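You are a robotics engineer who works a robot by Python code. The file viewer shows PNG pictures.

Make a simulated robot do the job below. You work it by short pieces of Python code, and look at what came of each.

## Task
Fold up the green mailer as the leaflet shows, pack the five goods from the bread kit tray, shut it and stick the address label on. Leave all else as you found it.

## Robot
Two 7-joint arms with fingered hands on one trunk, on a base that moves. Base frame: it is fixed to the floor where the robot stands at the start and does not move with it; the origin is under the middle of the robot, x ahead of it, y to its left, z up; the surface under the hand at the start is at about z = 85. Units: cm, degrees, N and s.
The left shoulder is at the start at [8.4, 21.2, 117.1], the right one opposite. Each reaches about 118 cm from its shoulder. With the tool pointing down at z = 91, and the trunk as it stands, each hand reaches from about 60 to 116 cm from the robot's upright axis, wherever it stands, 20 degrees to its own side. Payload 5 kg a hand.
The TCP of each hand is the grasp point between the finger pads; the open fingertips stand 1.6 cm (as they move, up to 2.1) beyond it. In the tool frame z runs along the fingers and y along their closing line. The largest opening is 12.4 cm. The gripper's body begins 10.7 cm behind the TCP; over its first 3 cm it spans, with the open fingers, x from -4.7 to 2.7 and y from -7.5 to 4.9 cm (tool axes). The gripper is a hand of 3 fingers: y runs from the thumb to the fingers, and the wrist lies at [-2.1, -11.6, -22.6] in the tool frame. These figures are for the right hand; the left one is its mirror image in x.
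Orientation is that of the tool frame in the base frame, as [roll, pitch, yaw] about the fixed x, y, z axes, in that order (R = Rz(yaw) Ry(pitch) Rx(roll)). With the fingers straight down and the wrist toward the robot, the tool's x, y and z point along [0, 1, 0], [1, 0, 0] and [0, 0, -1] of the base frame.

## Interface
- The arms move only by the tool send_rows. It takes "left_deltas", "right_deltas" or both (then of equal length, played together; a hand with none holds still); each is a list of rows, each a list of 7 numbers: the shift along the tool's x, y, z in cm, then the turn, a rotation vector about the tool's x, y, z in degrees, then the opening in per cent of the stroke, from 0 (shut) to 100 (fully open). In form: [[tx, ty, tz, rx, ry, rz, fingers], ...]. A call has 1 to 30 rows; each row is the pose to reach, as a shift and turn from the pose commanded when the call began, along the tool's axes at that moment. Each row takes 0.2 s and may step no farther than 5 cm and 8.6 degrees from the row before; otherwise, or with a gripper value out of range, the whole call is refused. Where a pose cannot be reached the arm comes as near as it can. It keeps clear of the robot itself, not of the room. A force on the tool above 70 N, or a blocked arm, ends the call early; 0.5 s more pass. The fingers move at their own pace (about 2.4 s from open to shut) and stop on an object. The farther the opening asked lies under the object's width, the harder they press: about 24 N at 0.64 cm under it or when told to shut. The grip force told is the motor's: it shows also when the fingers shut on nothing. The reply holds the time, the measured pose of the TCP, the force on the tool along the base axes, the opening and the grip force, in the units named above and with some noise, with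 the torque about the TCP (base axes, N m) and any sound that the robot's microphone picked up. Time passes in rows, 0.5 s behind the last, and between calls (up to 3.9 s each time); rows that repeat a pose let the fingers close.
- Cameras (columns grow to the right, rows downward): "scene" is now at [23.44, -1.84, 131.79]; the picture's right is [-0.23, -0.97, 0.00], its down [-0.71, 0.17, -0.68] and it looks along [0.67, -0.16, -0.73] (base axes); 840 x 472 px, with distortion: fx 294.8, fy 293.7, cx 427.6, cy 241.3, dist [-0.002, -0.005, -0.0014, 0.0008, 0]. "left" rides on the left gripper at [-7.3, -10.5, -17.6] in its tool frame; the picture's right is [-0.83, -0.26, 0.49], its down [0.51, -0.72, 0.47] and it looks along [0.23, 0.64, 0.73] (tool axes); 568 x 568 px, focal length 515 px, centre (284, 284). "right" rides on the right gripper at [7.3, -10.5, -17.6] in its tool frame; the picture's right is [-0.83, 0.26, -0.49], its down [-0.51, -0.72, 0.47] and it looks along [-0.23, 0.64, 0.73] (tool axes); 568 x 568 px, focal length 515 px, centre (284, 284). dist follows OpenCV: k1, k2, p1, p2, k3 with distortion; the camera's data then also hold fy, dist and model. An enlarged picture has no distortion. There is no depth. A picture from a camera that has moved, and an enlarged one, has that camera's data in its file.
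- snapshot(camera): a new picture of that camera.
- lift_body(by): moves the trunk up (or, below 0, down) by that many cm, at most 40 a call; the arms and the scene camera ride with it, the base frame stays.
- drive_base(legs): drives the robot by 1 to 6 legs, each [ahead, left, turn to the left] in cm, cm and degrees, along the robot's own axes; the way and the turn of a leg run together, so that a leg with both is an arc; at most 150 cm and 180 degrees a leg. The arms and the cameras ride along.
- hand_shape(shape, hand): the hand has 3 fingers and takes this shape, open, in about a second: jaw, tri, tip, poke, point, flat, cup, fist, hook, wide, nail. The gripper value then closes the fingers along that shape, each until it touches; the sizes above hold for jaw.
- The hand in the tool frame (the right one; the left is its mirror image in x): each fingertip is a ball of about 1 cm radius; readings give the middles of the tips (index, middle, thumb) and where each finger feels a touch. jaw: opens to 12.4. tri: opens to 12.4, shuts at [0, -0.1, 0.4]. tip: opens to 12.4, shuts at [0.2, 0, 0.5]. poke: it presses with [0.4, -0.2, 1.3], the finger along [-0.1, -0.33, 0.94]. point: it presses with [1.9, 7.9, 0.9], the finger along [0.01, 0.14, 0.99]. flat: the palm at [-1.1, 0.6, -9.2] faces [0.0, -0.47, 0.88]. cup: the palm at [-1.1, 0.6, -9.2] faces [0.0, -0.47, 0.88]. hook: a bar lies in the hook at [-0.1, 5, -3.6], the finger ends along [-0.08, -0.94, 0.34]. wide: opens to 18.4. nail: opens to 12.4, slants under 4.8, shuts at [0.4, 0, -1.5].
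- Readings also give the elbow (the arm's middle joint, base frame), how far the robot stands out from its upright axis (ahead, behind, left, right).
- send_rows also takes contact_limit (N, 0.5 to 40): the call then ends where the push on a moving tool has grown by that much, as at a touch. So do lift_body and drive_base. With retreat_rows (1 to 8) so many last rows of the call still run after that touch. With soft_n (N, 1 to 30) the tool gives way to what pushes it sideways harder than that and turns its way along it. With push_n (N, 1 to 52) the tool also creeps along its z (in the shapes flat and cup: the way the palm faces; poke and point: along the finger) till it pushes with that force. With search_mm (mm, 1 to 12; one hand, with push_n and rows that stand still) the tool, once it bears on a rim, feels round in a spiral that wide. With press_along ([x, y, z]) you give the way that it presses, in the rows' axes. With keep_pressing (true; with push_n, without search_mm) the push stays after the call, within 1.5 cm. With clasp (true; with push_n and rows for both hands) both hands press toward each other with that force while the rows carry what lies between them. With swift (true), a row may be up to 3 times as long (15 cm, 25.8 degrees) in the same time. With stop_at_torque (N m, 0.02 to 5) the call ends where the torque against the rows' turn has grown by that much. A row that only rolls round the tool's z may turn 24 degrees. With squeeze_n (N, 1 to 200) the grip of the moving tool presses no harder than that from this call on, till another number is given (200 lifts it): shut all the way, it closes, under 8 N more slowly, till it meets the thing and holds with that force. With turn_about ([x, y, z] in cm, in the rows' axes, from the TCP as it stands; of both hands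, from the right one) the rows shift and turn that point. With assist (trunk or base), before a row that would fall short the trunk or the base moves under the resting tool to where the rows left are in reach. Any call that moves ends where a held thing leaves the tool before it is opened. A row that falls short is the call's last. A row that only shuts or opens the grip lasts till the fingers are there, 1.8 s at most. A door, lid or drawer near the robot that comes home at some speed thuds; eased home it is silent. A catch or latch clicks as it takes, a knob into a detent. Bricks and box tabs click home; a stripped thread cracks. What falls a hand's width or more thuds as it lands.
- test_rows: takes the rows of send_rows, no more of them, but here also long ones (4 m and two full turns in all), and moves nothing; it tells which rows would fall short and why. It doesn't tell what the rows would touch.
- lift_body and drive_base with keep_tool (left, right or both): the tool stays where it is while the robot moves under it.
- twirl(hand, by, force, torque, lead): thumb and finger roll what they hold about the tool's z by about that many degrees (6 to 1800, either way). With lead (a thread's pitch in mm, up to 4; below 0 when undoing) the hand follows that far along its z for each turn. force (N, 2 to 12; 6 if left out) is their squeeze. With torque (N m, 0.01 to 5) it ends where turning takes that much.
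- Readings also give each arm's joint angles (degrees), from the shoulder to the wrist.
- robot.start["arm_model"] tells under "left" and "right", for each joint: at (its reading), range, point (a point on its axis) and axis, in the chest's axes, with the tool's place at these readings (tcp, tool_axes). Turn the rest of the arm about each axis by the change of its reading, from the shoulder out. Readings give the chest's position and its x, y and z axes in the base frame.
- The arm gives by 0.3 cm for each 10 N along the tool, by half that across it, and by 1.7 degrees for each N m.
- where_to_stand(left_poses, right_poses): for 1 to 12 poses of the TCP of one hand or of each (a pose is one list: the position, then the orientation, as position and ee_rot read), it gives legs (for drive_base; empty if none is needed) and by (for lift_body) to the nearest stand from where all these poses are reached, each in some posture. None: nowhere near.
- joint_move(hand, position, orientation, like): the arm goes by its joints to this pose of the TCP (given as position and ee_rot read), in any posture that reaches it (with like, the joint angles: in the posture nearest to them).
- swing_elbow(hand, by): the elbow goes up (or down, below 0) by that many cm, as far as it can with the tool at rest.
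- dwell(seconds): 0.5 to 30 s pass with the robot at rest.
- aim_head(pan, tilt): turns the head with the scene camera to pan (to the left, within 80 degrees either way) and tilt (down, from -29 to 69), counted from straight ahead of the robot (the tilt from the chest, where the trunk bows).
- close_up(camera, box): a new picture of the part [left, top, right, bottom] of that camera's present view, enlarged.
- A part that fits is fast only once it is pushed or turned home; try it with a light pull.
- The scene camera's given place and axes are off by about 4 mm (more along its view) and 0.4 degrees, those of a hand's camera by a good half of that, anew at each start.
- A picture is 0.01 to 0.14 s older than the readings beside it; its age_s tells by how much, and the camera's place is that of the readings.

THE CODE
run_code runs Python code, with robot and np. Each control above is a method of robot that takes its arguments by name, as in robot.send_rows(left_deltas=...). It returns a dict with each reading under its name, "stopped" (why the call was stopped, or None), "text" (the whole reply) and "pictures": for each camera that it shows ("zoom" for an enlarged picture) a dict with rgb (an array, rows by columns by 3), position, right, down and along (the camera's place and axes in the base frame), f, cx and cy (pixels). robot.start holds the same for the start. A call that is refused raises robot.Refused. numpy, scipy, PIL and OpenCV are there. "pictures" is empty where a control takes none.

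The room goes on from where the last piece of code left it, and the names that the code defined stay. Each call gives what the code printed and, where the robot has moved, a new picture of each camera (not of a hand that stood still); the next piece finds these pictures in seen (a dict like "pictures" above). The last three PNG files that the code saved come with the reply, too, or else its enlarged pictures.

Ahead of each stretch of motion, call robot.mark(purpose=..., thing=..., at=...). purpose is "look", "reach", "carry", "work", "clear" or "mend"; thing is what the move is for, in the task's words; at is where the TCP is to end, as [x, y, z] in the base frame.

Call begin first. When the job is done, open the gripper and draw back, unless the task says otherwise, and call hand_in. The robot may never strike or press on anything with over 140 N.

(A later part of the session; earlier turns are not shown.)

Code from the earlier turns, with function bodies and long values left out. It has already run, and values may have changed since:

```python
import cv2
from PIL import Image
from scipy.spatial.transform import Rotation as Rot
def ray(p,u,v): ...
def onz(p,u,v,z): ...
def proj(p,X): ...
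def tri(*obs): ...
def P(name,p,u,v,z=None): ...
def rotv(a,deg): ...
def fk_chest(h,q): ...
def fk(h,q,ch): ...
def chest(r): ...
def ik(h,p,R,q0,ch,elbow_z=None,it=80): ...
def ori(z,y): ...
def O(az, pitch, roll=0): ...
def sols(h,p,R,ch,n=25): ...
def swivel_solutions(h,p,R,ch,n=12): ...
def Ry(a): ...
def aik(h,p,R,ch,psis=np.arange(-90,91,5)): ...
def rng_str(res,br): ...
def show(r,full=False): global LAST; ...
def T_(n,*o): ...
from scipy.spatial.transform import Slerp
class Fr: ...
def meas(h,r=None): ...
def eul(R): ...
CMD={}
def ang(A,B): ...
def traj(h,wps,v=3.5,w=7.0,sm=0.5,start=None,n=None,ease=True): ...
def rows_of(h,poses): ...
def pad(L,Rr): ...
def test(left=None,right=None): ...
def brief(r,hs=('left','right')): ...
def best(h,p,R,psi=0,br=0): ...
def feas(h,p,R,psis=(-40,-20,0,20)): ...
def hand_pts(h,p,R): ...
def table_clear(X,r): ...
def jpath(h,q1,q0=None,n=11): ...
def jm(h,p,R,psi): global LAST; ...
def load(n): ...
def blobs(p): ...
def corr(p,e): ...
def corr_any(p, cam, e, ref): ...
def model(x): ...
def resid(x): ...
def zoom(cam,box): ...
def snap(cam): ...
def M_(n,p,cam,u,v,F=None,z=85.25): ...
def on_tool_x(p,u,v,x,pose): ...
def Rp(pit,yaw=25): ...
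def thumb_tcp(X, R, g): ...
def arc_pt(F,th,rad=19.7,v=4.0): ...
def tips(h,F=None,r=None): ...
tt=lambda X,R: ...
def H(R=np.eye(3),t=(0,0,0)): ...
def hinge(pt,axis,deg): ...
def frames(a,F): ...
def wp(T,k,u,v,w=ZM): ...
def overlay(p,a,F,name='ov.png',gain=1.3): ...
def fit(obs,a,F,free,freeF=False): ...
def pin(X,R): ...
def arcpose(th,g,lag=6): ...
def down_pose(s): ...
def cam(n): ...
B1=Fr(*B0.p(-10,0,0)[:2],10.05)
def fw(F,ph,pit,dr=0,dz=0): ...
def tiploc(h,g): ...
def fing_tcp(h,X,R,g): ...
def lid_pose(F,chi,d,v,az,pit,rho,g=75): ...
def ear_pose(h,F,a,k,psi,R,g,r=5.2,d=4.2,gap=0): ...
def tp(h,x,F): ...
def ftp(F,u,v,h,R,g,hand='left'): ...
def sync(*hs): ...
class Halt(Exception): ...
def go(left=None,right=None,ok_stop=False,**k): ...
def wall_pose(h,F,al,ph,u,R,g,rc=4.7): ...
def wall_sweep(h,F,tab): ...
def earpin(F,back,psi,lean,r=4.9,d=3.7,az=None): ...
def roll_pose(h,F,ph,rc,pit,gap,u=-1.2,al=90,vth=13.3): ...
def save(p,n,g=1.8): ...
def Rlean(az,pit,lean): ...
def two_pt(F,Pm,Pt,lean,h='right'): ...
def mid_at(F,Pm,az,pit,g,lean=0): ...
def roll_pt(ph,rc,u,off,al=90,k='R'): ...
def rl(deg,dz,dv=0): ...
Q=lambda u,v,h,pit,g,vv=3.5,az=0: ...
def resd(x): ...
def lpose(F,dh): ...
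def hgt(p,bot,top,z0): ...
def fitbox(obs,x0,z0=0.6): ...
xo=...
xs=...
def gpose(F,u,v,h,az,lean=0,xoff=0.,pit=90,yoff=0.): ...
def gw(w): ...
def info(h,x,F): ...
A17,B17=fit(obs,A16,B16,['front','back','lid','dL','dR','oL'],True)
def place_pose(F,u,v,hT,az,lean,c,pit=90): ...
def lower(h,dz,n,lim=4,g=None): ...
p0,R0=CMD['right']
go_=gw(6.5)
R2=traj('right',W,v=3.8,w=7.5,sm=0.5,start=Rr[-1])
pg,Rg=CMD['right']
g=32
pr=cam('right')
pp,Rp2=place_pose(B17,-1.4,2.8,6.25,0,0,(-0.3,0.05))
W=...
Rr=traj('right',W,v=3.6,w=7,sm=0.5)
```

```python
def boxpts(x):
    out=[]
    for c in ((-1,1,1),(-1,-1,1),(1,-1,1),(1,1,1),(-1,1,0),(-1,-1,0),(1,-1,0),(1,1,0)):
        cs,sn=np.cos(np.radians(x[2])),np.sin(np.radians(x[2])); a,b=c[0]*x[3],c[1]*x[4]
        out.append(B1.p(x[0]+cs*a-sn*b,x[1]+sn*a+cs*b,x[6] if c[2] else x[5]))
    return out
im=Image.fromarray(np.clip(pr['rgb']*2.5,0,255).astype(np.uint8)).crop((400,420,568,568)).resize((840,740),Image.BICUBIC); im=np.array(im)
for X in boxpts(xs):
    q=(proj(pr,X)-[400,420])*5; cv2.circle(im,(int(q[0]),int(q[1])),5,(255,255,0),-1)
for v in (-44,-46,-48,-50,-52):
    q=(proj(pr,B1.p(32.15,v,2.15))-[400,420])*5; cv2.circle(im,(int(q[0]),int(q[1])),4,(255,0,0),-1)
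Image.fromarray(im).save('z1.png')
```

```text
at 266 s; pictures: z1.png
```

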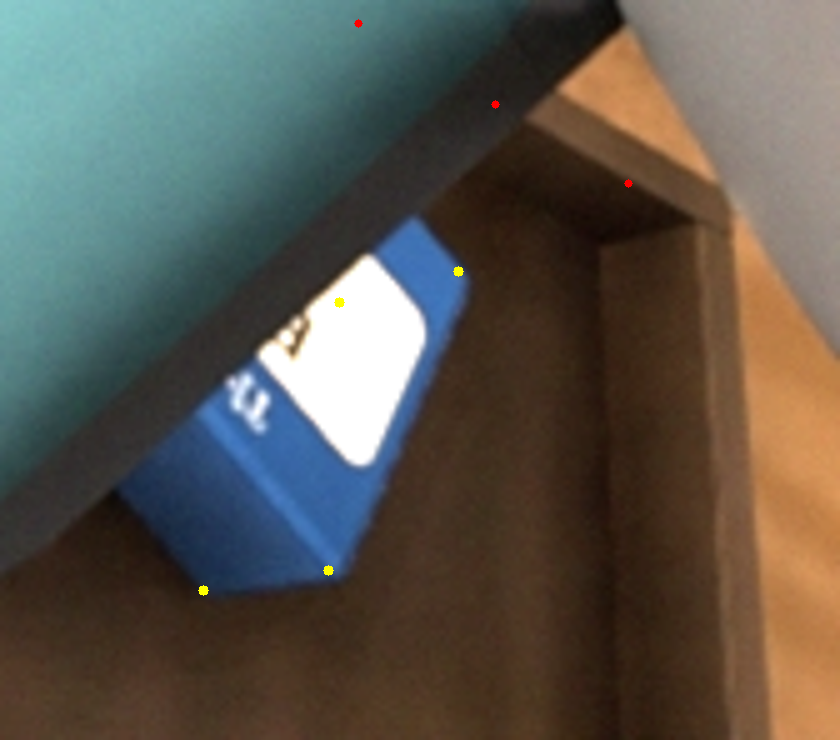

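```python
sync('right'); p0,R0=CMD['right']
pg,Rg=gpose(B1,xs[0]-0.05,xs[1]-0.08,2.25,76,0,-0.68,yoff=-0.12); gs=52
Rr=[(p0+[0,0,-0.2],R0,32),(p0+[0,0,-0.2],R0,48),(p0+[0,0,0.2],R0,48)]
W=[(p0+[0,0,5.2],R0,48,2.8),(B17.p(-1.5,-12,12.8),B17.r(O(16,90)),50,4.3),(B17.p(3,-28,12),B17.r(O(42,90)),51,4.3),(pg+[0,0,6.3]+B1.R@[-1.5,0.8,0],Rg,gs,4.3),(pg+[0,0,3.2],Rg,gs,3),(pg+[0,0,0.7],Rg,gs,1.7)]
R2=traj('right',W,v=3.8,w=7.5,sm=0.5,start=Rr[-1])
for x in R2[:-4]: print(info('right',x,B17))
for x in R2[-4:]: print(info('right',x,B1))
if test(None,Rr+R2):
    robot.mark(purpose='clear',thing='oat flakes',at=[float(x) for x in R2[2][0]])
    r=go(None,Rr+R2[:3],quiet=True); print(r['right_width'],r['right_wrist_force'],r.get('right_touch'))
    robot.mark(purpose='reach',thing='bread soda',at=[float(x) for x in pg])
    r=go(None,R2[3:],quiet=True); print(r['right_wrist_force'],r.get('right_touch'),r['right_width'])
    print(tips('right',B1).round(2))
    if np.linalg.norm(r['right_wrist_force'])<2.5:
        r=lower('right',0.8,3,2.5); print(tips('right',B1).round(2))
```

```text
[[2.7, 3.9, 6.2], [2.7, 1.5, 6.2], [-5.3, 3.1, 6.3]] g48 wrist[-13.   1.  29.] cam[-12.  11.  24.]
[[2.7, 3.8, 7.9], [2.7, 1.5, 7.9], [-5.3, 3.1, 8.1]] g48 wrist[-13.   1.  31.] cam[-12.  11.  26.]
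[[2.7, 3.2, 10.3], [2.7, 0.8, 10.3], [-5.3, 2.4, 10.4]] g48 wrist[-13.   0.  33.] cam[-12.  10.  28.]
[[2.6, 0.4, 11.3], [2.8, -2.0, 11.2], [-5.4, -0.9, 11.4]] g48 wrist[-13.  -3.  34.] cam[-12.   6.  29.]
[[2.5, -3.5, 11.7], [2.9, -5.9, 11.7], [-5.4, -5.5, 11.8]] g49 wrist[-13.  -9.  35.] cam[-13.   1.  30.]
[[2.4, -7.5, 12.1], [2.9, -9.8, 12.1], [-5.5, -10.1, 12.2]] g49 wrist[-12. -14.  35.] cam[-13.  -4.  30.]
[[2.6, -11.3, 12.2], [3.4, -13.6, 12.2], [-5.0, -14.7, 12.4]] g50 wrist[-11. -19.  35.] cam[-13. -10.  30.]
[[3.5, -15.1, 12.1], [4.5, -17.2, 12.1], [-3.7, -19.3, 12.2]] g50 wrist[-10. -24.  35.] cam[-13. -15.  30.]
[[4.3, -18.8, 11.9], [5.6, -20.8, 11.8], [-2.3, -23.9, 12.0]] g50 wrist[ -8. -30.  35.] cam[-12. -21.  30.]
[[5.1, -22.4, 11.7], [6.6, -24.3, 11.6], [-0.9, -28.2, 11.8]] g50 wrist[ -5. -34.  35.] cam[-10. -26.  30.]
[[6.6, -25.9, 11.2], [8.2, -27.6, 11.2], [1.2, -32.4, 11.4]] g51 wrist[ -3. -39.  34.] cam[ -8. -32.  29.]
[[8.7, -29.0, 10.6], [10.5, -30.6, 10.5], [4.0, -36.1, 10.7]] g51 wrist[  1. -43.  34.] cam[ -6. -36.  29.]
[[10.8, -32.2, 9.9], [12.8, -33.5, 9.9], [6.9, -39.8, 10.0]] g51 wrist[  5. -47.  33.] cam[ -3. -41.  28.]
[[13.0, -35.4, 9.2], [15.1, -36.5, 9.2], [9.9, -43.4, 9.3]] g51 wrist[  8. -51.  32.] cam[  1. -46.  27.]
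[[14.9, -38.2, 8.1], [17.1, -39.1, 8.1], [12.5, -46.4, 8.2]] g51 wrist[ 12. -54.  31.] cam[  3. -49.  26.]
[[28.3, -41.1, 6.1], [30.6, -41.7, 6.0], [27.0, -49.6, 6.2]] g51 wrist[ 27. -57.  29.] cam[ 18. -54.  24.]
[[28.7, -41.3, 4.1], [31.0, -41.9, 4.1], [27.4, -49.8, 4.3]] g51 wrist[ 28. -57.  27.] cam[ 19. -54.  22.]
[[28.7, -41.4, 3.0], [31.0, -41.9, 3.0], [27.4, -49.8, 3.2]] g52 wrist[ 28. -57.  26.] cam[ 19. -54.  21.]
[[28.7, -41.4, 2.9], [31.0, -41.9, 2.9], [27.4, -49.8, 3.1]] g52 wrist[ 28. -57.  26.] cam[ 19. -54.  21.]
TEST 22 rows: every row is in reach
right fingertips at the last pose, as now bent (base frame): [[91.0, -57.7, 87.6], [93.5, -57.8, 87.7], [91.4, -64.6, 87.8]]
5.96 [-0.1, 0.0, -0.5] None
[0.3, 0.1, -0.2] None 6.37
[[ 28.47 -41.31   2.49]
 [ 30.93 -41.93   2.58]
 [ 27.26 -49.68   2.61]]
STOPPED: stopped in row 3 (right hand): the force on the tool changed by as much as was asked; the commanded pose now lies on the row's line, as far along as the tool got
  * right joints allow a turn about the tool's z of: [190.0, 0.0]
  * stopped in row 3 (right hand): the force on the tool changed by as much as was asked; the commanded pose now lies on the row's line, as far along as the tool got
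 left: box [-8.43 29.14 20.16] F [ 0.23  0.77 -0.1 ] T [-0.02 -0.    0.01] w 3.74 gf 0.2 err 0.26 0.1
 right: box [ 15.61 -43.68   2.44] F [-0.41  0.02  0.3 ] T [0. 0. 0.] w 6.39 gf 0.0 err 0.0 0.0
    q [108.9, 28.1, -59.9, 30.6, 100.0, -84.5, -78.8] elbow [48.85, -76.0, 110.03]
    right_fingertips [[0.88, 4.15, 0.52], [-1.66, 4.14, 0.42], [-0.02, -4.29, 0.29]]
[[ 28.45 -41.26   1.92]
 [ 30.91 -41.88   2.02]
 [ 27.29 -49.67   2.15]]
at 274 s; pictures: scene, right
```

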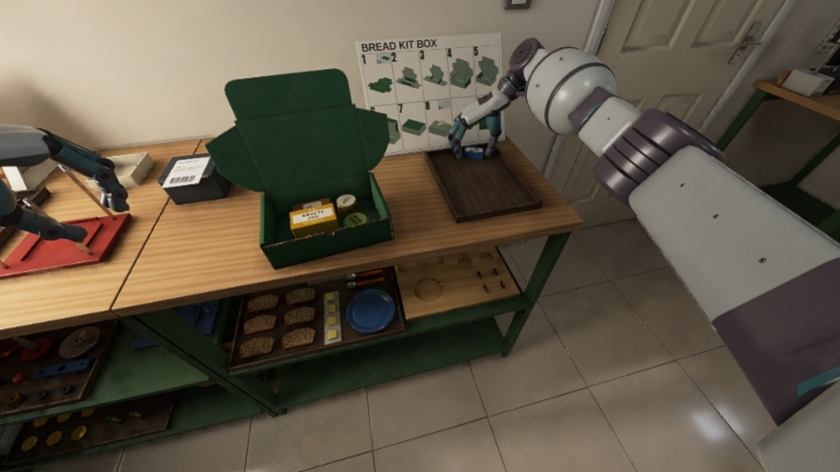

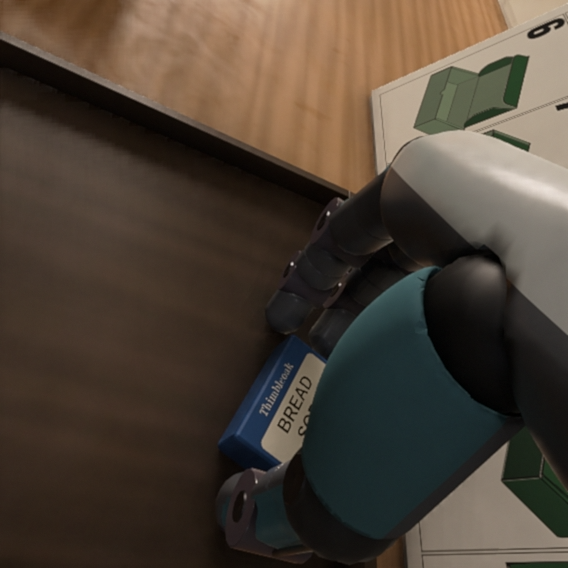

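```python
sync('right'); pg,Rg=CMD['right']; g=32
r=go(None,[(pg,Rg,g)],squeeze_n=10); print(tips('right',B1).round(2))
z=zoom('right',(190,300,400,510)); save(z,'z1.png',2.6)
```

```text
* right joints allow a turn about the tool's z of: [190.0, 0.0]
 left: box [-8.45 29.15 20.17] F [-0.19 -0.99 -0.2 ] T [ 0.02  0.   -0.01] w 3.74 gf 0.0 err 0.27 0.1
 right: box [ 15.59 -43.65   2.47] F [-2.32  0.27  0.5 ] T [-0.    0.02  0.06] w 5.04 gf 10.6 err 0.05 0.0
    q [108.9, 28.2, -59.9, 30.6, 100.0, -84.6, -78.8] elbow [48.85, -76.0, 110.03]
    right_mean force [-0.27, -0.24, 0.75]
    right_fingertips [[0.95, 3.51, 0.49], [-1.56, 3.35, 0.51], [0.03, -3.59, 0.4]]
    right_touch [[0.49, 3.0, 0.5], [-1.38, 2.62, 0.52], [-0.13, -2.88, 0.51]]
[[ 28.2  -41.83   1.98]
 [ 30.6  -42.59   1.96]
 [ 27.38 -48.94   2.07]]
at 275 s; pictures: scene, right, z1.png
```

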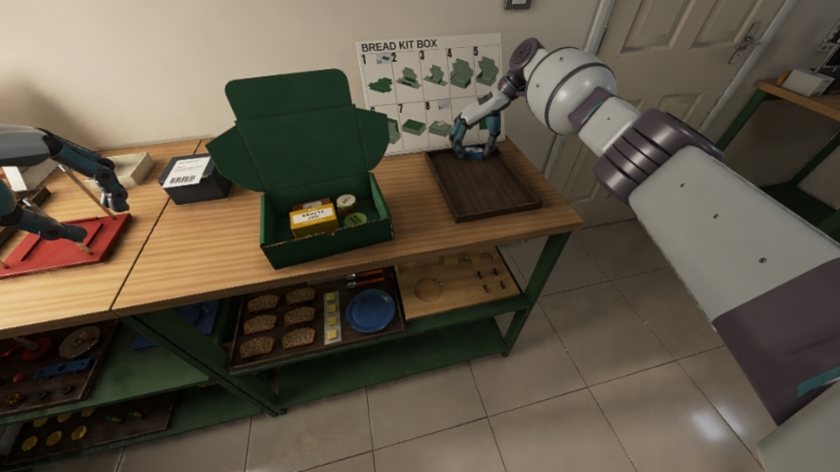

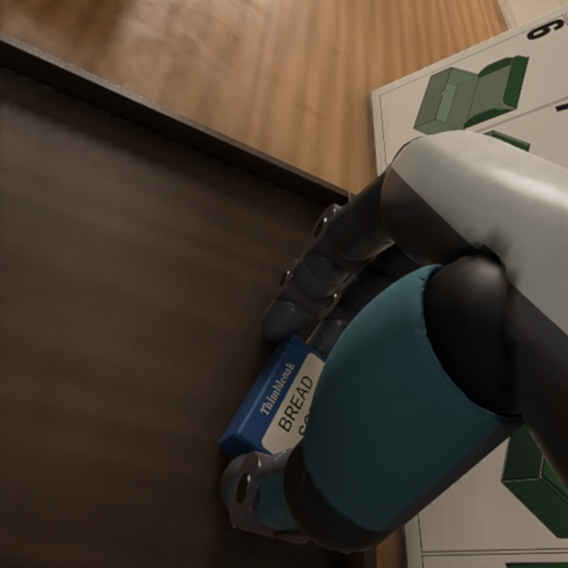

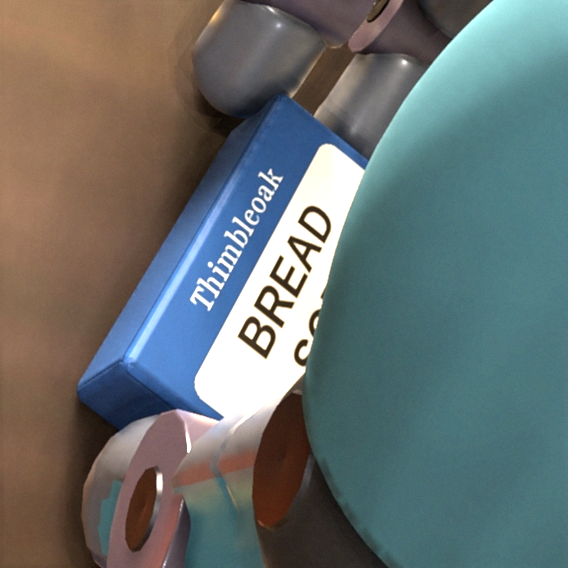

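```python
pp,Rp2=place_pose(B17,4.65,2.6,5.65,84,3,(-0.75,-0.1))
W=[(pg+[0,0,3.5]+B1.R@[-0.7,0,0],Rg,g,2.0),(B17.p(4,-30,11),B17.r(Rlean(76,90,2)),g,4.2),(B17.p(1,-15,12),Rp2,g,4.3),(pp+[0,0,5.6]+B17.R@[-1.0,-2.5,0],Rp2,g,4.2),(pp+[0,0,3.0],Rp2,g,3),(pp,Rp2,g,2.0)]
Rr=traj('right',W,v=3.6,w=7,sm=0.5)
for x in Rr[5:]: print(info('right',x,B17))
if test(None,Rr):
    robot.mark(purpose='carry',thing='bread soda',at=[float(x) for x in pp-[0,0,0.5]])
    r=go(None,Rr,quiet=True); print(r['right_wrist_force'],r['right_touch'])
    r=lower('right',0.75,3,2.5)
    print(tips('right',B17).round(2))
```

```text
[[7.9, -31.6, 8.8], [10.2, -32.3, 8.8], [7.0, -37.7, 8.9]] g32 wrist[  6. -46.  32.] cam[ -3. -43.  27.]
[[5.3, -28.4, 9.9], [7.6, -29.1, 9.9], [4.6, -34.5, 10.1]] g32 wrist[  4. -43.  33.] cam[ -5. -40.  28.]
[[3.6, -25.0, 10.6], [5.9, -25.5, 10.7], [3.0, -31.1, 10.8]] g32 wrist[  2. -40.  34.] cam[ -6. -37.  28.]
[[2.6, -20.8, 10.9], [4.9, -21.3, 11.0], [2.2, -26.9, 11.1]] g32 wrist[  2. -36.  34.] cam[ -7. -33.  29.]
[[1.6, -16.6, 11.2], [4.0, -17.0, 11.3], [1.5, -22.8, 11.4]] g32 wrist[  1. -31.  34.] cam[ -8. -29.  29.]
[[0.9, -12.4, 11.4], [3.2, -12.7, 11.5], [1.0, -18.6, 11.6]] g32 wrist[  1. -27.  35.] cam[ -8. -25.  29.]
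[[1.0, -8.5, 11.3], [3.3, -8.7, 11.4], [1.1, -14.6, 11.5]] g32 wrist[  1. -23.  35.] cam[ -8. -21.  29.]
[[1.5, -4.3, 11.1], [3.8, -4.6, 11.2], [1.6, -10.4, 11.3]] g32 wrist[  2. -19.  34.] cam[ -7. -17.  29.]
[[2.0, -0.2, 10.9], [4.4, -0.4, 11.0], [2.2, -6.3, 11.1]] g32 wrist[  2. -15.  34.] cam[ -7. -13.  29.]
[[2.5, 3.2, 10.3], [4.9, 3.0, 10.4], [2.7, -2.9, 10.4]] g32 wrist[  3. -11.  33.] cam[-6. -9. 28.]
[[3.2, 5.3, 8.5], [5.6, 5.0, 8.6], [3.4, -0.8, 8.7]] g32 wrist[ 3. -9. 32.] cam[-6. -7. 26.]
[[3.4, 5.8, 6.5], [5.8, 5.6, 6.6], [3.6, -0.3, 6.7]] g32 wrist[ 4. -9. 30.] cam[-5. -7. 24.]
[[3.4, 5.9, 5.3], [5.8, 5.6, 5.4], [3.6, -0.3, 5.5]] g32 wrist[ 4. -9. 28.] cam[-5. -7. 23.]
[[3.4, 5.9, 5.2], [5.8, 5.6, 5.3], [3.6, -0.3, 5.4]] g32 wrist[ 4. -9. 28.] cam[-5. -7. 23.]
TEST 19 rows: every row is in reach
right fingertips at the last pose, as now bent (base frame): [[65.5, -16.8, 90.3], [68.0, -16.4, 90.5], [67.7, -23.6, 90.5]]
[0.3, 0.1, 0.1] [[0.1, 2.56, 0.45], [-1.5, 3.01, 0.5], [-0.26, -2.42, 0.46]]
  * right joints allow a turn about the tool's z of: [200.0, -130.0]
 left: box [-8.43 29.14 20.16] F [0.47 0.17 0.8 ] T [-0.04 -0.01  0.  ] w 3.74 gf 0.0 err 0.26 0.1
 right: box [3.65 2.68 5.14] F [ 0.03  0.1  -1.6 ] T [-0.03 -0.01 -0.01] w 4.6 gf 10.3 err 0.36 0.5
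    q [102.7, 19.9, -67.0, 81.5, 89.5, -70.8, -37.7] elbow [48.46, -69.15, 104.05]
    right_fingertips [[0.89, 2.65, 0.42], [-1.52, 3.48, 0.42], [0.02, -3.24, 0.24]]
    right_touch [[0.03, 2.45, 0.4], [-1.4, 3.05, 0.43], [-0.19, -2.42, 0.29]]
[[ 3.05  5.41  4.7 ]
 [ 5.53  5.98  4.83]
 [ 3.3  -0.54  4.87]]
at 280 s; pictures: scene, right
```

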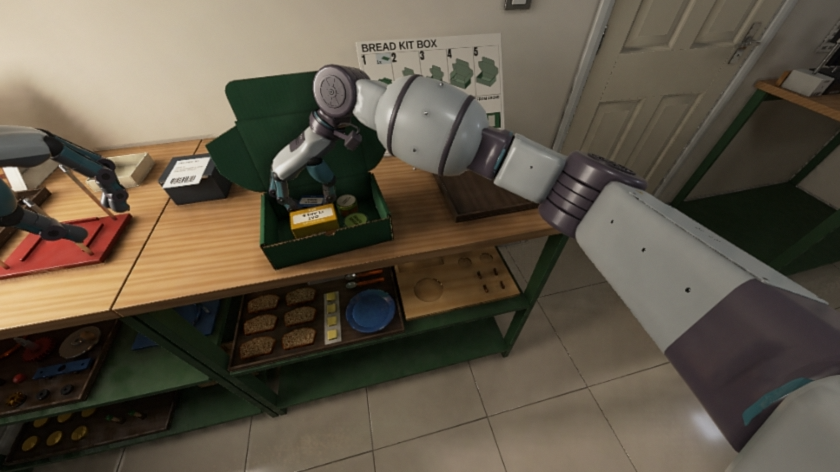

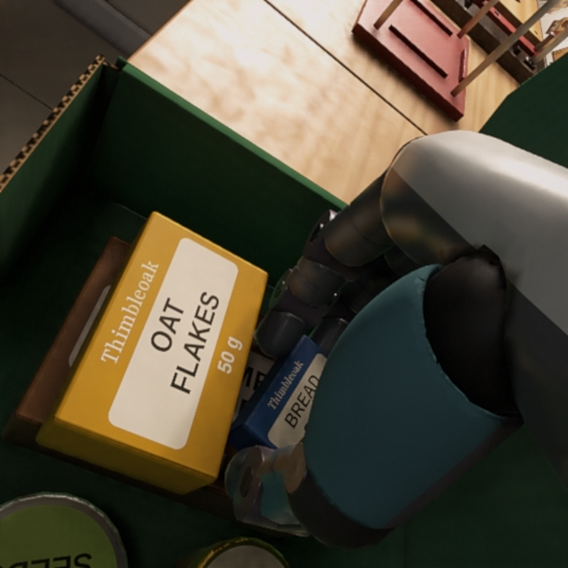

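```python
def tuck_pose(F,a,psi,pit,g,d=5.0,v=-1.0):
    T=frames(dict(a,tuck=psi),F); R=F.r(O(0,pit)); return (pin(wp(T,'tuck',30.65+d,v),R),R,g)
def dust_pose(h,F,a,phi,az,pit,g,s=10.2,d=4.8,roll=90):
    sg=1 if h=='right' else -1; k='dR' if sg==1 else 'dL'
    T=frames(dict(a,**{k:phi}),F); R=F.r(O(sg*az,pit,sg*roll)); return (pin(wp(T,k,15.25+s,-sg*(11.2+d)),R),R,g)
sync('right'); p0,R0=CMD['right']
Rr=[(p0+[0,0,-0.15],R0,32),(p0+[0,0,-0.15],R0,48),(p0+[0,0,0.3],R0,48)]
TP=tuck_pose(B17,A17,0,81,36)
W=[(p0+[0,0,6]+B17.R@[-0.5,0,0],R0,48,2.8),(B17.p(1,1,22),B17.r(O(48,86)),42,4),(B17.p(3,-1,32),B17.r(O(8,81)),36,4),(TP[0]+[0,0,4.3]+B17.R@[-0.3,0,0],TP[1],36,3.2)]
R2=traj('right',W,v=3.8,w=7.5,sm=0.5,start=Rr[-1])
for x in R2: print(info('right',x,B17))
arc=[tuck_pose(B17,dict(A17,back=bk,lid=ld),psi,pit,0) for bk,ld,psi,pit in [(83.3,0.5,0,81),(85,0.5,15,66),(87,0.5,32,50),(88,0,60,32),(88,0,90,16),(88,0,106,10)]]
for x in arc: print(info('right',x,B17),feas('right',x[0],x[1]))
test(None,Rr+R2+[TP]+arc)
for h in ('right','left'):
  for ld,phi,az,pit in [(0,5,75,28),(0,50,45,28),(0,95,25,28),(25,95,25,14),(45,95,25,4)]:
    x=dust_pose(h,B17,dict(A17,back=88,lid=ld),phi,az,pit,0); print(h,info(h,x,B17),feas(h,x[0],x[1]))
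```

```text
[[3.2, 6.7, 5.2], [5.6, 6.5, 5.3], [3.2, -1.3, 5.3]] g48 wrist[ 3. -9. 28.] cam[-6. -7. 23.]
[[3.1, 6.7, 7.1], [5.5, 6.5, 7.2], [3.1, -1.3, 7.2]] g47 wrist[ 3. -9. 30.] cam[-6. -7. 25.]
[[2.9, 6.7, 9.8], [5.2, 6.4, 9.9], [2.8, -1.4, 9.9]] g47 wrist[ 3. -9. 33.] cam[-6. -7. 27.]
[[2.8, 6.4, 12.3], [5.2, 6.0, 12.4], [2.1, -1.5, 12.3]] g47 wrist[  2. -10.  35.] cam[-7. -7. 30.]
[[2.9, 6.0, 14.7], [5.1, 5.2, 14.8], [1.1, -1.6, 14.7]] g45 wrist[ -0. -10.  37.] cam[-9. -6. 32.]
[[2.9, 5.5, 17.0], [5.0, 4.4, 17.1], [0.2, -1.7, 16.9]] g44 wrist[ -2. -10.  39.] cam[-10.  -5.  34.]
[[2.9, 4.9, 19.3], [4.9, 3.6, 19.3], [-0.6, -1.7, 19.1]] g43 wrist[ -4. -10.  41.] cam[-11.  -4.  36.]
[[3.0, 4.3, 21.7], [4.8, 2.7, 21.7], [-1.3, -1.7, 21.3]] g42 wrist[ -6. -10.  44.] cam[-12.  -3.  39.]
[[3.5, 3.6, 23.7], [5.1, 1.8, 23.6], [-1.3, -1.7, 23.2]] g40 wrist[ -8. -10.  45.] cam[-13.  -2.  40.]
[[4.3, 2.8, 25.7], [5.6, 0.8, 25.7], [-1.2, -1.7, 25.1]] g39 wrist[-9. -9. 47.] cam[-13.  -0.  42.]
[[4.9, 2.1, 27.6], [5.9, -0.1, 27.6], [-0.9, -1.6, 26.9]] g38 wrist[-10.  -8.  49.] cam[-12.   1.  44.]
[[5.5, 1.3, 29.5], [6.2, -0.9, 29.5], [-0.7, -1.5, 28.7]] g37 wrist[-11.  -7.  50.] cam[-12.   3.  45.]
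[[6.2, 0.6, 31.3], [6.7, -1.8, 31.3], [-0.1, -1.5, 30.5]] g36 wrist[-11.  -6.  52.] cam[-11.   4.  47.]
[[8.5, 0.2, 32.1], [8.7, -2.2, 32.1], [2.1, -1.3, 31.2]] g36 wrist[-9. -5. 53.] cam[-9.  5. 48.]
[[11.6, -0.0, 32.2], [11.7, -2.4, 32.2], [5.2, -1.1, 31.4]] g36 wrist[-7. -4. 53.] cam[-5.  6. 48.]
[[13.8, -0.2, 32.3], [13.8, -2.6, 32.3], [7.3, -1.0, 31.4]] g36 wrist[-4. -3. 53.] cam[-3.  6. 48.]
[[14.0, -0.2, 32.3], [14.0, -2.6, 32.3], [7.5, -1.0, 31.4]] g36 wrist[-4. -3. 53.] cam[-2.  6. 48.]
[[12.2, -0.2, 27.7], [12.2, -2.6, 27.7], [10.0, -1.0, 27.5]] g0 wrist[-4. -3. 48.] cam[-2.  6. 44.] -90..55 [ 90  32 -98  44] [ 90  46 -89  55] [ 90  59 -77  64] [ 90  70 -64  71]
[[10.0, -0.2, 27.9], [10.0, -2.6, 27.9], [8.0, -1.0, 27.2]] g0 wrist[-11.  -3.  44.] cam[-8.  6. 40.] -90..50 [104  19 -93  47] [104  30 -86  62] [104  40 -77  76] [104  48 -66  88]
[[7.5, -0.2, 27.7], [7.5, -2.6, 27.7], [5.7, -1.0, 26.4]] g0 wrist[-17.  -3.  37.] cam[-13.   6.  34.] -90..55 [115   2 -86  51] [115  10 -84  68] [115  18 -80  85] [115  24 -73 102]
[[5.2, -0.2, 26.2], [5.2, -2.6, 26.2], [3.9, -1.0, 24.5]] g0 wrist[-21.  -3.  28.] cam[-16.   6.  26.] -90..65 [120 -21 -74  58] [120 -17 -79  75] [120 -10 -84  93] [120  -3 -86 111]
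[[4.2, -0.2, 23.9], [4.2, -2.6, 23.8], [3.4, -1.0, 21.8]] g0 wrist[-21.  -3.  18.] cam[-16.   6.  18.] -90..55 [118 -47 -62  72] [118 -43 -75  85] [118 -36 -86  99] [118 -26 -95 114]
[[4.2, -0.2, 22.5], [4.2, -2.6, 22.5], [3.7, -1.0, 20.4]] g0 wrist[-21.  -3.  14.] cam[-16.   6.  14.] -90..55 [115 -59 -59  80] [115 -53 -74  91] [115 -45 -87 102] [115 -35 -98 116]
TEST 27 rows: every row is in reach
right fingertips at the last pose, as now bent (base frame): [[68.5, -22.4, 109.1], [69.4, -24.6, 109.9], [67.7, -23.6, 103.2]]
right [[9.4, -15.9, 18.2], [9.1, -16.9, 16.1], [7.2, -15.8, 17.6]] g0 wrist[ -8. -34.  26.] cam[ -5. -25.  32.] -90..20,30..40 [103  62 -49  70] [103  66 -35  80] [103  64 -20  95] [103  29  -7 143]
right [[6.0, -14.8, 18.3], [5.3, -15.5, 16.2], [4.2, -13.6, 17.7]] g0 wrist[-18. -21.  27.] cam[-11. -16.  33.] -90..15,35..40 [120  16 -71 115] [120  18 -65 133] [120  18 -60 153] [120  15 -55 173]
right [[4.7, -11.6, 18.4], [3.7, -12.0, 16.2], [3.3, -9.8, 17.7]] g0 wrist[-20.  -9.  27.] cam[-12.  -7.  33.] -90..5,30..55 [122  -4 -95 130] [122   6 -95 148] [122  16 -92 166] [ 122   24  -85 -177]
right [[0.6, -11.6, 15.6], [0.1, -11.9, 13.3], [-0.6, -9.8, 14.8]] g0 wrist[-26. -10.  18.] cam[-19.  -8.  26.] -90..-10,15..50 [127 -20 -85 143] [127 -13 -90 161] [127  -5 -93 179] [ 127    4  -93 -163]
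right [[-1.6, -11.7, 12.3], [-1.7, -11.8, 9.9], [-2.7, -9.8, 11.5]] g0 wrist[-28. -10.  11.] cam[-22.  -9.  20.] -90..-25,5..45 [126 -35 -77 156] [126 -29 -87 171] [ 126  -21  -95 -172] [ 126  -11 -100 -154]
left [[9.4, 15.9, 18.2], [9.1, 16.9, 16.1], [7.2, 15.8, 17.6]] g0 wrist[-8. 34. 26.] cam[-5. 25. 32.] -90..20 [112  58 -51  75] [112  60 -37  87] [112  53 -22 106] [112  16 -12 156]
left [[6.0, 14.8, 18.3], [5.3, 15.5, 16.2], [4.2, 13.6, 17.7]] g0 wrist[-18.  21.  27.] cam[-11.  16.  33.] -90..15 [128  14 -75 117] [128  16 -70 136] [128  16 -65 155] [128  14 -60 175]
left [[4.7, 11.6, 18.4], [3.7, 12.0, 16.2], [3.3, 9.8, 17.7]] g0 wrist[-20.   9.  27.] cam[-12.   7.  33.] -90..0,25..40 [ 129   -6 -101  131] [ 129    5 -101  150] [129  16 -98 168] [ 129   24  -91 -174]
left [[0.6, 11.6, 15.6], [0.1, 11.9, 13.3], [-0.6, 9.8, 14.8]] g0 wrist[-26.  10.  18.] cam[-19.   8.  26.] -90..-10,10..40 [134 -23 -90 143] [134 -15 -97 161] [ 134   -6 -100  180] [ 134    4 -101 -161]
left [[-1.6, 11.7, 12.3], [-1.7, 11.8, 9.9], [-2.7, 9.8, 11.5]] g0 wrist[-28.  10.  11.] cam[-22.   9.  20.] -90..-25,5..35 [132 -38 -82 156] [132 -32 -93 171] [ 132  -23 -101 -172] [ 132  -12 -107 -153]
at 280 s; pictures: scene
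```

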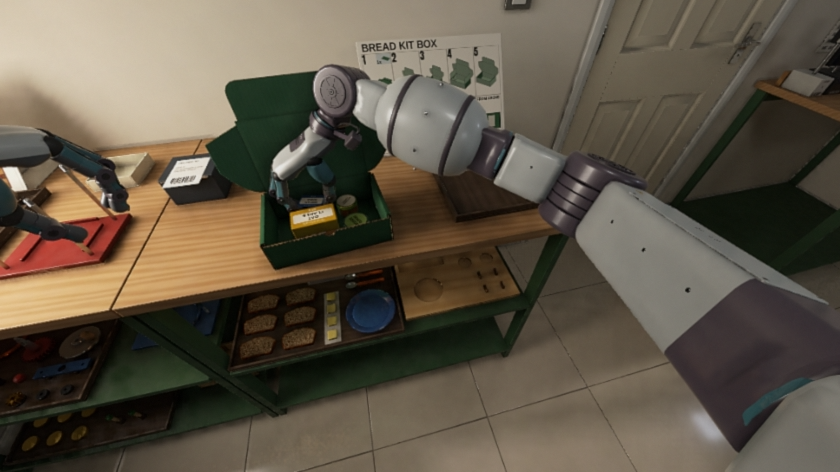

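```python
print([j['range'] for j in robot.start['arm_model']['right']['joints']] if 'joints' in robot.start['arm_model']['right'] else robot.start['arm_model']['right'])
robot.mark(purpose='clear',thing='bread soda',at=[float(x) for x in R2[2][0]])
r=go(None,Rr+R2[:3],quiet=True); print(r['right_width'],r['right_wrist_force'],r.get('right_touch'))
robot.mark(purpose='reach',thing='green mailer: tuck flap',at=[float(x) for x in TP[0]])
r=go(None,R2[3:])
g9=zoom('scene',(190,55,410,280)); overlay(g9,A17,B17,'ovs.png',2.2); overlay(cam('right'),A17,B17,'ovr.png',2.0); overlay(snap('left'),A17,B17,'ovl.png',1.8)
```

```text
{'at': [91.3, 59.19, -31.17, 128.38, -115.77, 103.2, -130.45], 'range': [[-66.0, 170.0], [-23.0, 147.0], [-147.0, 147.0], [2.0, 144.0], [-164.0, 164.0], [-115.0, 115.0], [-172.0, 172.0]], 'point': [[2.0, -12.8, 0.0], [2.0, -21.17, 0.0], [9.35, -33.5, 0.17], [28.02, -61.31, 3.66], [30.63, -52.67, 15.11], [31.09, -30.41, 35.27], [36.21, -30.42, 33.29]], 'axis': [[0.0, -1.0, 0.0], [0.0227, 0.0, -0.9997], [0.5121, -0.8589, 0.0116], [-0.7465, -0.4382, 0.5007], [0.0153, 0.741, 0.6713], [-0.2746, 0.6487, -0.7098], [0.9326, -0.0003, -0.361]], 'slides': [False, False, False, False, False, False, False], 'tcp': [52.82, -28.29, 22.22], 'tool_axes': [[0.0003, 1.0, -0.0002], [0.8495, -0.0001, 0.5275], [0.5275, -0.0003, -0.8495]]}
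5.98 [0.5, -0.1, -0.2] None
  * right joints allow a turn about the tool's z of: [120.0, -140.0]
 left: box [-8.42 29.13 20.17] F [0.59 0.24 0.5 ] T [-0.01  0.    0.01] w 3.74 gf 0.1 err 0.24 0.0
 right: box [11.2  -0.99 32.27] F [1.01 0.22 0.6 ] T [ 0.02 -0.01  0.01] w 4.61 gf 0.0 err 0.45 0.3
    q [124.6, 18.0, -69.1, 87.9, 51.9, -88.0, 56.1] elbow [50.67, -67.4, 120.93]
    right_fingertips [[0.87, 3.25, 0.55], [-1.68, 3.14, 0.45], [-0.03, -3.35, 0.34]]
at 286 s; pictures: scene, right, ovs.png, ovr.png, ovl.png
```

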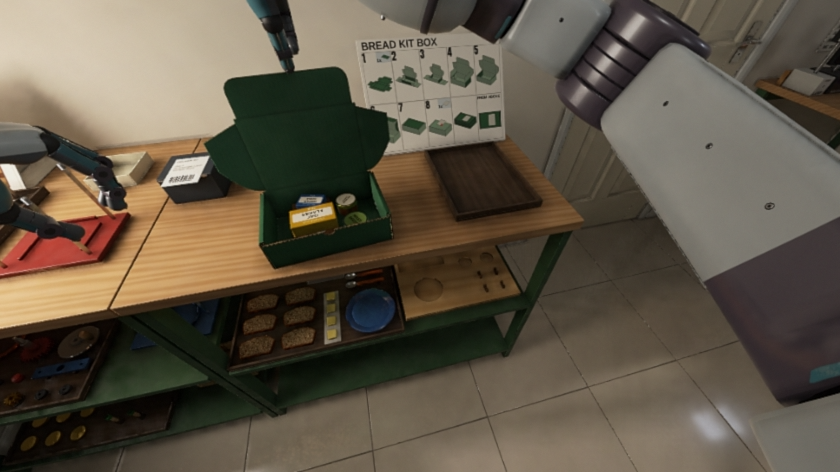

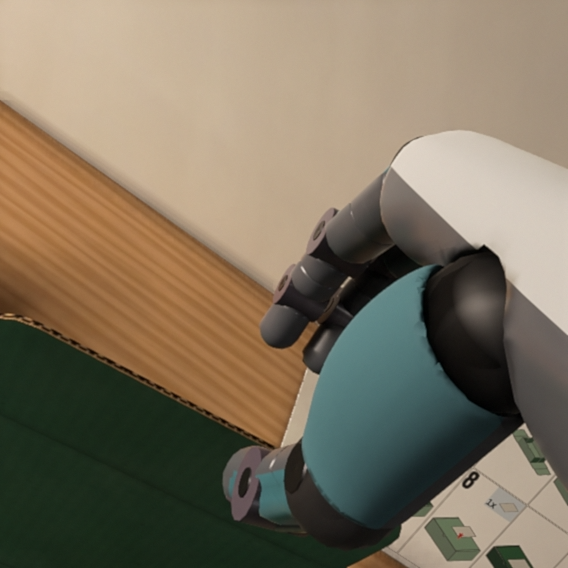

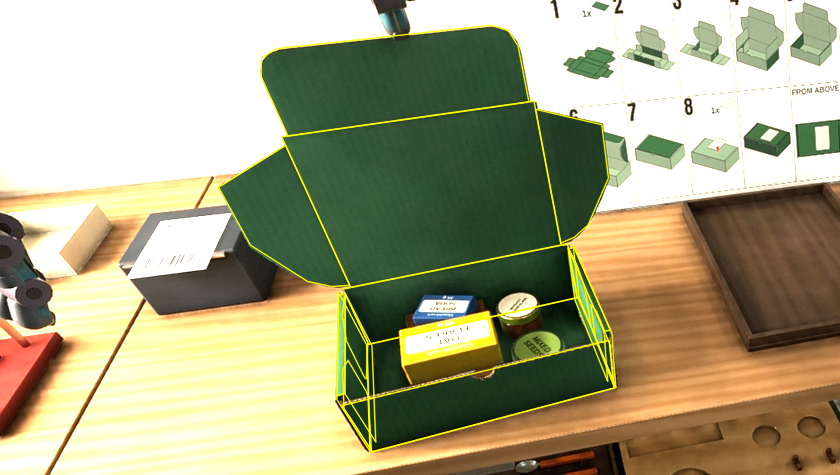

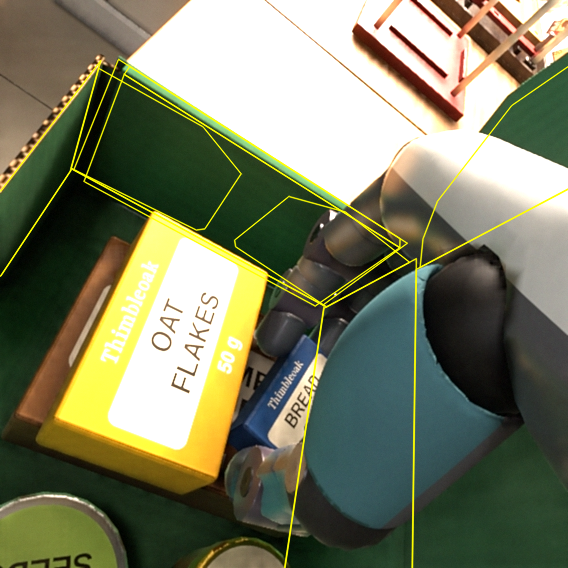

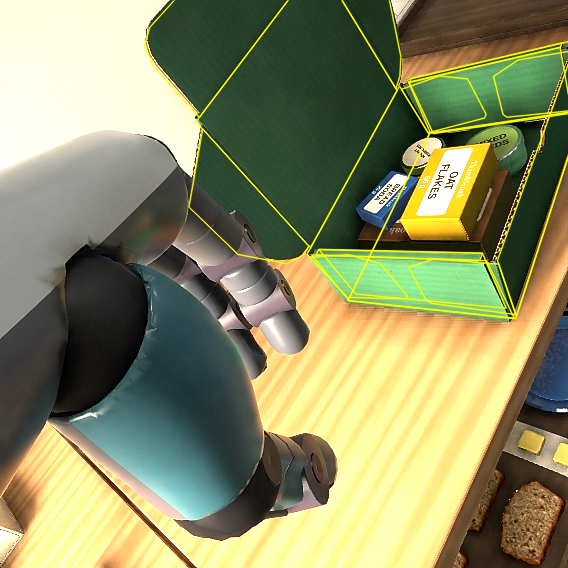

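```python
sync('right')
R1=traj('right',[(TP[0],TP[1],16)],v=2.0,w=7,sm=0.4)+[(TP[0],TP[1],0)]
r=go(None,R1,squeeze_n=22); print(tips('right',B17).round(2))
if r.get('right_touch') and r['right_touch'][2] is not None:
    R2=traj('right',arc[1:],v=2.0,w=6.5,sm=0.4)
    robot.mark(purpose='work',thing='green mailer: fold the tuck flap in',at=[float(x) for x in R2[-1][0]])
    r=go(None,R2,ok_stop=True); print(tips('right',B17).round(2))
    a=dict(A17,back=88,lid=0,tuck=106)
    g9=zoom('scene',(190,55,410,280)); overlay(g9,a,B17,'ovs.png',2.2); overlay(snap('left'),a,B17,'ovl.png',1.8)
```

```text
* right joints allow a turn about the tool's z of: [130.0, -150.0]
 left: box [-8.41 29.13 20.15] F [ 1.01 -0.82  0.  ] T [-0.02 -0.02 -0.03] w 3.74 gf 0.0 err 0.26 0.1
 right: box [10.78 -0.96 27.89] F [-0.37 -0.2  -1.9 ] T [-0.    0.03  0.02] w 0.0 gf 21.9 err 0.28 0.3
    q [121.5, 19.2, -70.6, 90.8, 49.5, -86.5, 58.2] elbow [50.84, -68.43, 118.85]
    right_fingertips [[0.82, 0.69, 0.39], [-1.5, 0.62, 0.51], [0.06, -1.06, 0.34]]
    right_touch [[0.76, 0.1, 0.32], [-1.49, 0.04, 0.29], [-0.01, -0.26, 0.54]]
[[11.53 -0.14 27.61]
 [11.48 -2.46 27.49]
 [ 9.79 -0.9  27.39]]
  * right joints allow a turn about the tool's z of: [160.0, -130.0]
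 left: box [-8.46 29.2  20.23] F [ 0.52 -0.36 -0.1 ] T [-0.01 -0.03  0.02] w 3.74 gf 0.0 err 0.27 0.0
 right: box [ 3.15 -0.83 22.3 ] F [-1.43  0.11  9.  ] T [-0.08 -0.31 -0.06] w 0.0 gf 22.3 err 0.9 1.2
    q [102.4, 29.4, -92.8, 115.8, -49.2, -82.4, 98.1] elbow [46.78, -76.85, 103.06]
    right_fingertips [[0.96, 0.82, 0.5], [-1.48, 0.84, 0.47], [0.01, -1.02, 0.34]]
    right_touch [[0.85, 0.18, 0.63], [-1.57, 0.21, 0.8], [-0.05, -0.41, 0.01]]
[[ 3.76  0.14 23.03]
 [ 3.76 -2.3  23.06]
 [ 3.33 -0.82 21.24]]
at 293 s; pictures: scene, right, ovs.png, ovl.png
```

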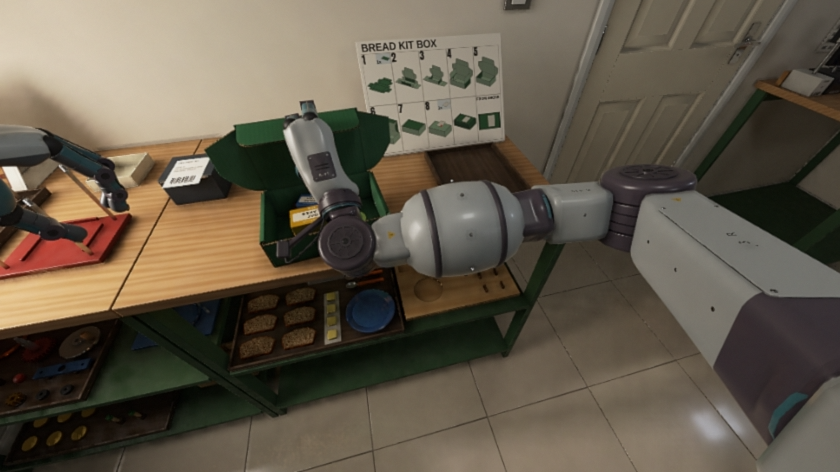

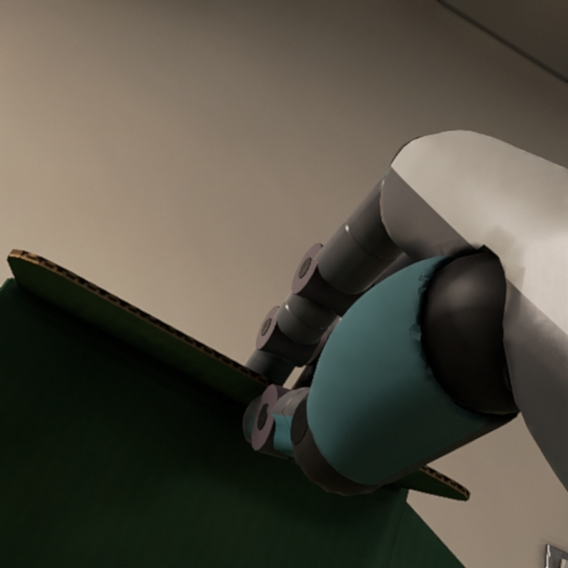

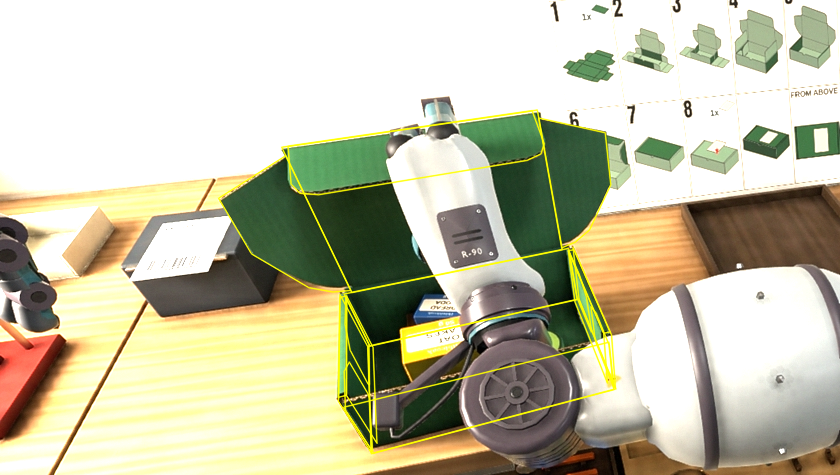

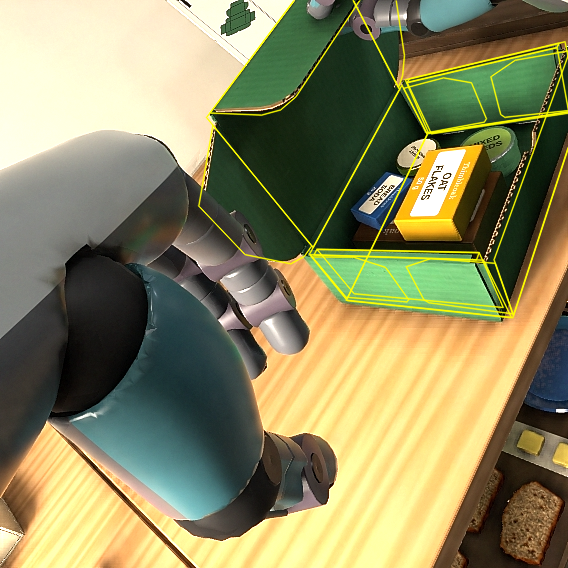

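```python
o=B17.p(0.6,0,0); B18=Fr(o[0],o[1],B17.yaw); BX=B18
A18=dict(A17,back=86,lid=0,tuck=50,dL=10,dR=2)
a_=dict(A17,back=87,lid=0)
t1=tuck_pose(B17,a_,88,15,4); t2=tuck_pose(B17,a_,67,24,30)
def back(x,d,g=None): return (x[0]-x[1][:,2]*d,x[1],x[2] if g is None else g)
GR=dust_pose('right',B18,A18,3,75,28,30); GL=dust_pose('left',B18,A18,10,69,28,30)
preR=back(GR,4.6); preL=back(GL,4.6)
Rmid=Slerp([0,1],Rot.from_matrix([t2[1],preR[1]]))
WR=[t1+(1.5,),t2+(1.2,),back(t2,4.6)+(2.6,),(B18.p(-2.5,-13,27),Rmid(0.42).as_matrix(),30),(B18.p(1.5,-21.5,23),Rmid(0.8).as_matrix(),30),preR+(2.5,)]
Rr=traj('right',WR,v=3.5,w=7.5,sm=0.45)
sync('left'); Ll=traj('left',[preL],v=3,w=6.5,sm=0.7)
Ll=[CMD['left']+(30,)]*(len(Rr)-len(Ll))+Ll
for x in Rr: print(info('right',x,B18))
for x in Ll[-16::3]: print(info('left',x,B18))
test(Ll,Rr)
```

```text
[[3.7, -0.2, 22.7], [3.7, -2.6, 22.7], [3.1, -1.0, 20.5]] g0 wrist[-21.  -3.  14.] cam[-16.   6.  15.]
[[3.9, -0.2, 23.9], [3.9, -2.6, 23.8], [3.2, -1.0, 21.4]] g3 wrist[-22.  -3.  17.] cam[-16.   6.  17.]
[[4.3, -0.2, 25.1], [4.3, -2.6, 25.1], [3.2, -1.0, 21.9]] g10 wrist[-22.  -3.  19.] cam[-17.   6.  19.]
[[4.7, -0.2, 26.1], [4.7, -2.6, 26.1], [3.1, -1.0, 22.0]] g18 wrist[-22.  -3.  21.] cam[-17.   6.  20.]
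[[5.0, -0.2, 27.1], [5.0, -2.6, 27.1], [2.8, -1.0, 22.2]] g26 wrist[-22.  -3.  23.] cam[-17.   6.  22.]
[[3.7, -0.2, 28.2], [3.8, -2.6, 28.2], [1.2, -1.0, 22.9]] g29 wrist[-23.  -3.  24.] cam[-18.   6.  23.]
[[1.7, -0.5, 29.1], [1.7, -2.9, 29.1], [-0.9, -1.3, 23.9]] g29 wrist[-25.  -4.  25.] cam[-20.   6.  25.]
[[0.9, -2.7, 29.3], [1.0, -5.0, 29.1], [-1.9, -3.1, 24.2]] g29 wrist[-26.  -6.  27.] cam[-21.   3.  27.]
[[0.6, -5.4, 29.2], [0.8, -7.7, 28.8], [-2.6, -5.5, 24.3]] g29 wrist[-26. -10.  29.] cam[-22.   0.  29.]
[[0.3, -8.1, 29.2], [0.5, -10.4, 28.5], [-3.3, -7.9, 24.5]] g29 wrist[-26. -14.  30.] cam[-23.  -4.  31.]
[[0.1, -10.8, 29.0], [0.3, -13.0, 28.1], [-3.9, -10.3, 24.8]] g29 wrist[-26. -17.  32.] cam[-23.  -7.  33.]
[[0.2, -13.3, 28.6], [0.4, -15.4, 27.4], [-4.1, -12.6, 24.7]] g29 wrist[-26. -21.  33.] cam[-22. -11.  35.]
[[1.2, -15.5, 27.5], [1.4, -17.4, 26.1], [-3.5, -14.5, 24.1]] g29 wrist[-24. -25.  33.] cam[-21. -15.  36.]
[[2.3, -17.6, 26.3], [2.4, -19.4, 24.8], [-2.7, -16.5, 23.4]] g29 wrist[-22. -28.  33.] cam[-19. -19.  36.]
[[3.4, -19.6, 25.2], [3.4, -21.3, 23.4], [-1.9, -18.4, 22.8]] g29 wrist[-20. -32.  32.] cam[-17. -23.  36.]
[[4.7, -21.2, 24.0], [4.6, -22.6, 22.1], [-0.8, -20.0, 22.1]] g29 wrist[-18. -35.  32.] cam[-15. -26.  36.]
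[[6.7, -21.1, 22.7], [6.6, -22.4, 20.7], [1.2, -20.0, 21.3]] g29 wrist[-15. -36.  31.] cam[-11. -27.  36.]
[[9.0, -20.7, 21.4], [8.8, -21.9, 19.4], [3.3, -19.6, 20.4]] g29 wrist[-11. -37.  30.] cam[ -8. -28.  35.]
[[10.6, -20.3, 20.5], [10.4, -21.4, 18.4], [4.9, -19.3, 19.8]] g29 wrist[ -9. -37.  29.] cam[ -6. -29.  35.]
[[10.9, -20.3, 20.3], [10.6, -21.4, 18.2], [5.1, -19.3, 19.7]] g30 wrist[ -9. -38.  29.] cam[ -5. -29.  35.]
[[-7.2, 26.3, 20.3], [-5.5, 28.0, 20.3], [-10.6, 30.9, 19.4]] g30 wrist[-18.  42.  40.] cam[-23.  34.  36.]
[[-3.2, 24.8, 20.7], [-1.9, 26.7, 20.0], [-7.7, 28.3, 19.1]] g30 wrist[-16.  42.  38.] cam[-19.  32.  36.]
[[0.8, 23.4, 20.8], [1.6, 25.3, 19.6], [-4.4, 25.5, 19.1]] g30 wrist[-14.  42.  35.] cam[-16.  31.  36.]
[[4.7, 22.1, 20.8], [5.0, 23.8, 19.1], [-0.9, 22.6, 19.2]] g30 wrist[-13.  40.  32.] cam[-12.  30.  35.]
[[8.4, 20.9, 20.5], [8.2, 22.1, 18.5], [2.7, 19.8, 19.6]] g30 wrist[-12.  37.  29.] cam[-9. 28. 35.]
[[9.9, 20.4, 20.4], [9.5, 21.4, 18.3], [4.2, 18.8, 19.7]] g30 wrist[-11.  35.  29.] cam[-7. 28. 35.]
TEST 20 rows: every row is in reach
left fingertips at the last pose, as now bent (base frame): [[68.2, -1.3, 105.4], [67.5, -0.3, 103.4], [63.3, -4.3, 104.7]]
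right fingertips at the last pose, as now bent (base frame): [[78.6, -39.8, 105.4], [78.8, -40.9, 103.3], [76.8, -40.4, 104.7]]
at 293 s; pictures: scene
```

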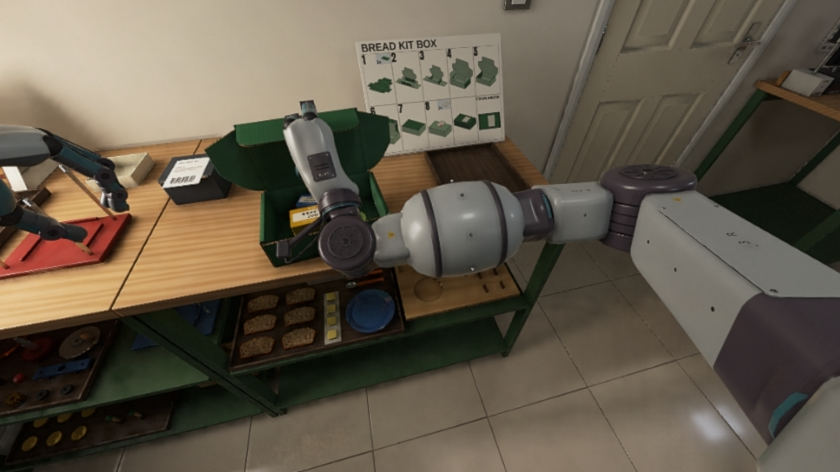

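```python
robot.mark(purpose='reach',thing='green mailer: both dust flaps',at=[float(x) for x in preR[0]])
r=go(Ll,Rr,ok_stop=True)
g9=zoom('scene',(190,55,410,280)); overlay(g9,A18,B18,'ovs.png',2.2); pl=snap('left'); overlay(pl,A18,B18,'ovl.png',1.8); pr=snap('right'); overlay(pr,A18,B18,'ovr.png',2.0)
```

```text
* left joints allow a turn about the tool's z of: [30.0, -120.0]
  * right joints allow a turn about the tool's z of: [160.0, -10.0]
 left: box [ 7.03 20.06 19.94] F [-0.34 -0.11 -0.2 ] T [0.02 0.02 0.03] w 3.74 gf 0.1 err 0.17 0.2
    q [77.4, 71.2, -42.9, 114.9, 53.6, -35.3, 100.3] elbow [3.31, 24.4, 107.05]
    left_fingertips [[-0.77, 2.76, 0.53], [1.51, 2.76, 0.34], [0.12, -2.97, 0.32]]
 right: box [  7.72 -20.24  19.74] F [-1.25  0.37  1.2 ] T [-0.    0.02 -0.03] w 3.87 gf 0.0 err 0.22 0.5
    q [109.9, 55.5, -79.2, 101.1, 77.5, -24.6, 78.8] elbow [38.06, -95.42, 111.98]
    right_fingertips [[0.81, 2.75, 0.51], [-1.65, 2.83, 0.49], [-0.11, -3.01, 0.29]]
at 298 s; pictures: scene, right, left, ovs.png, ovl.png, ovr.png
```

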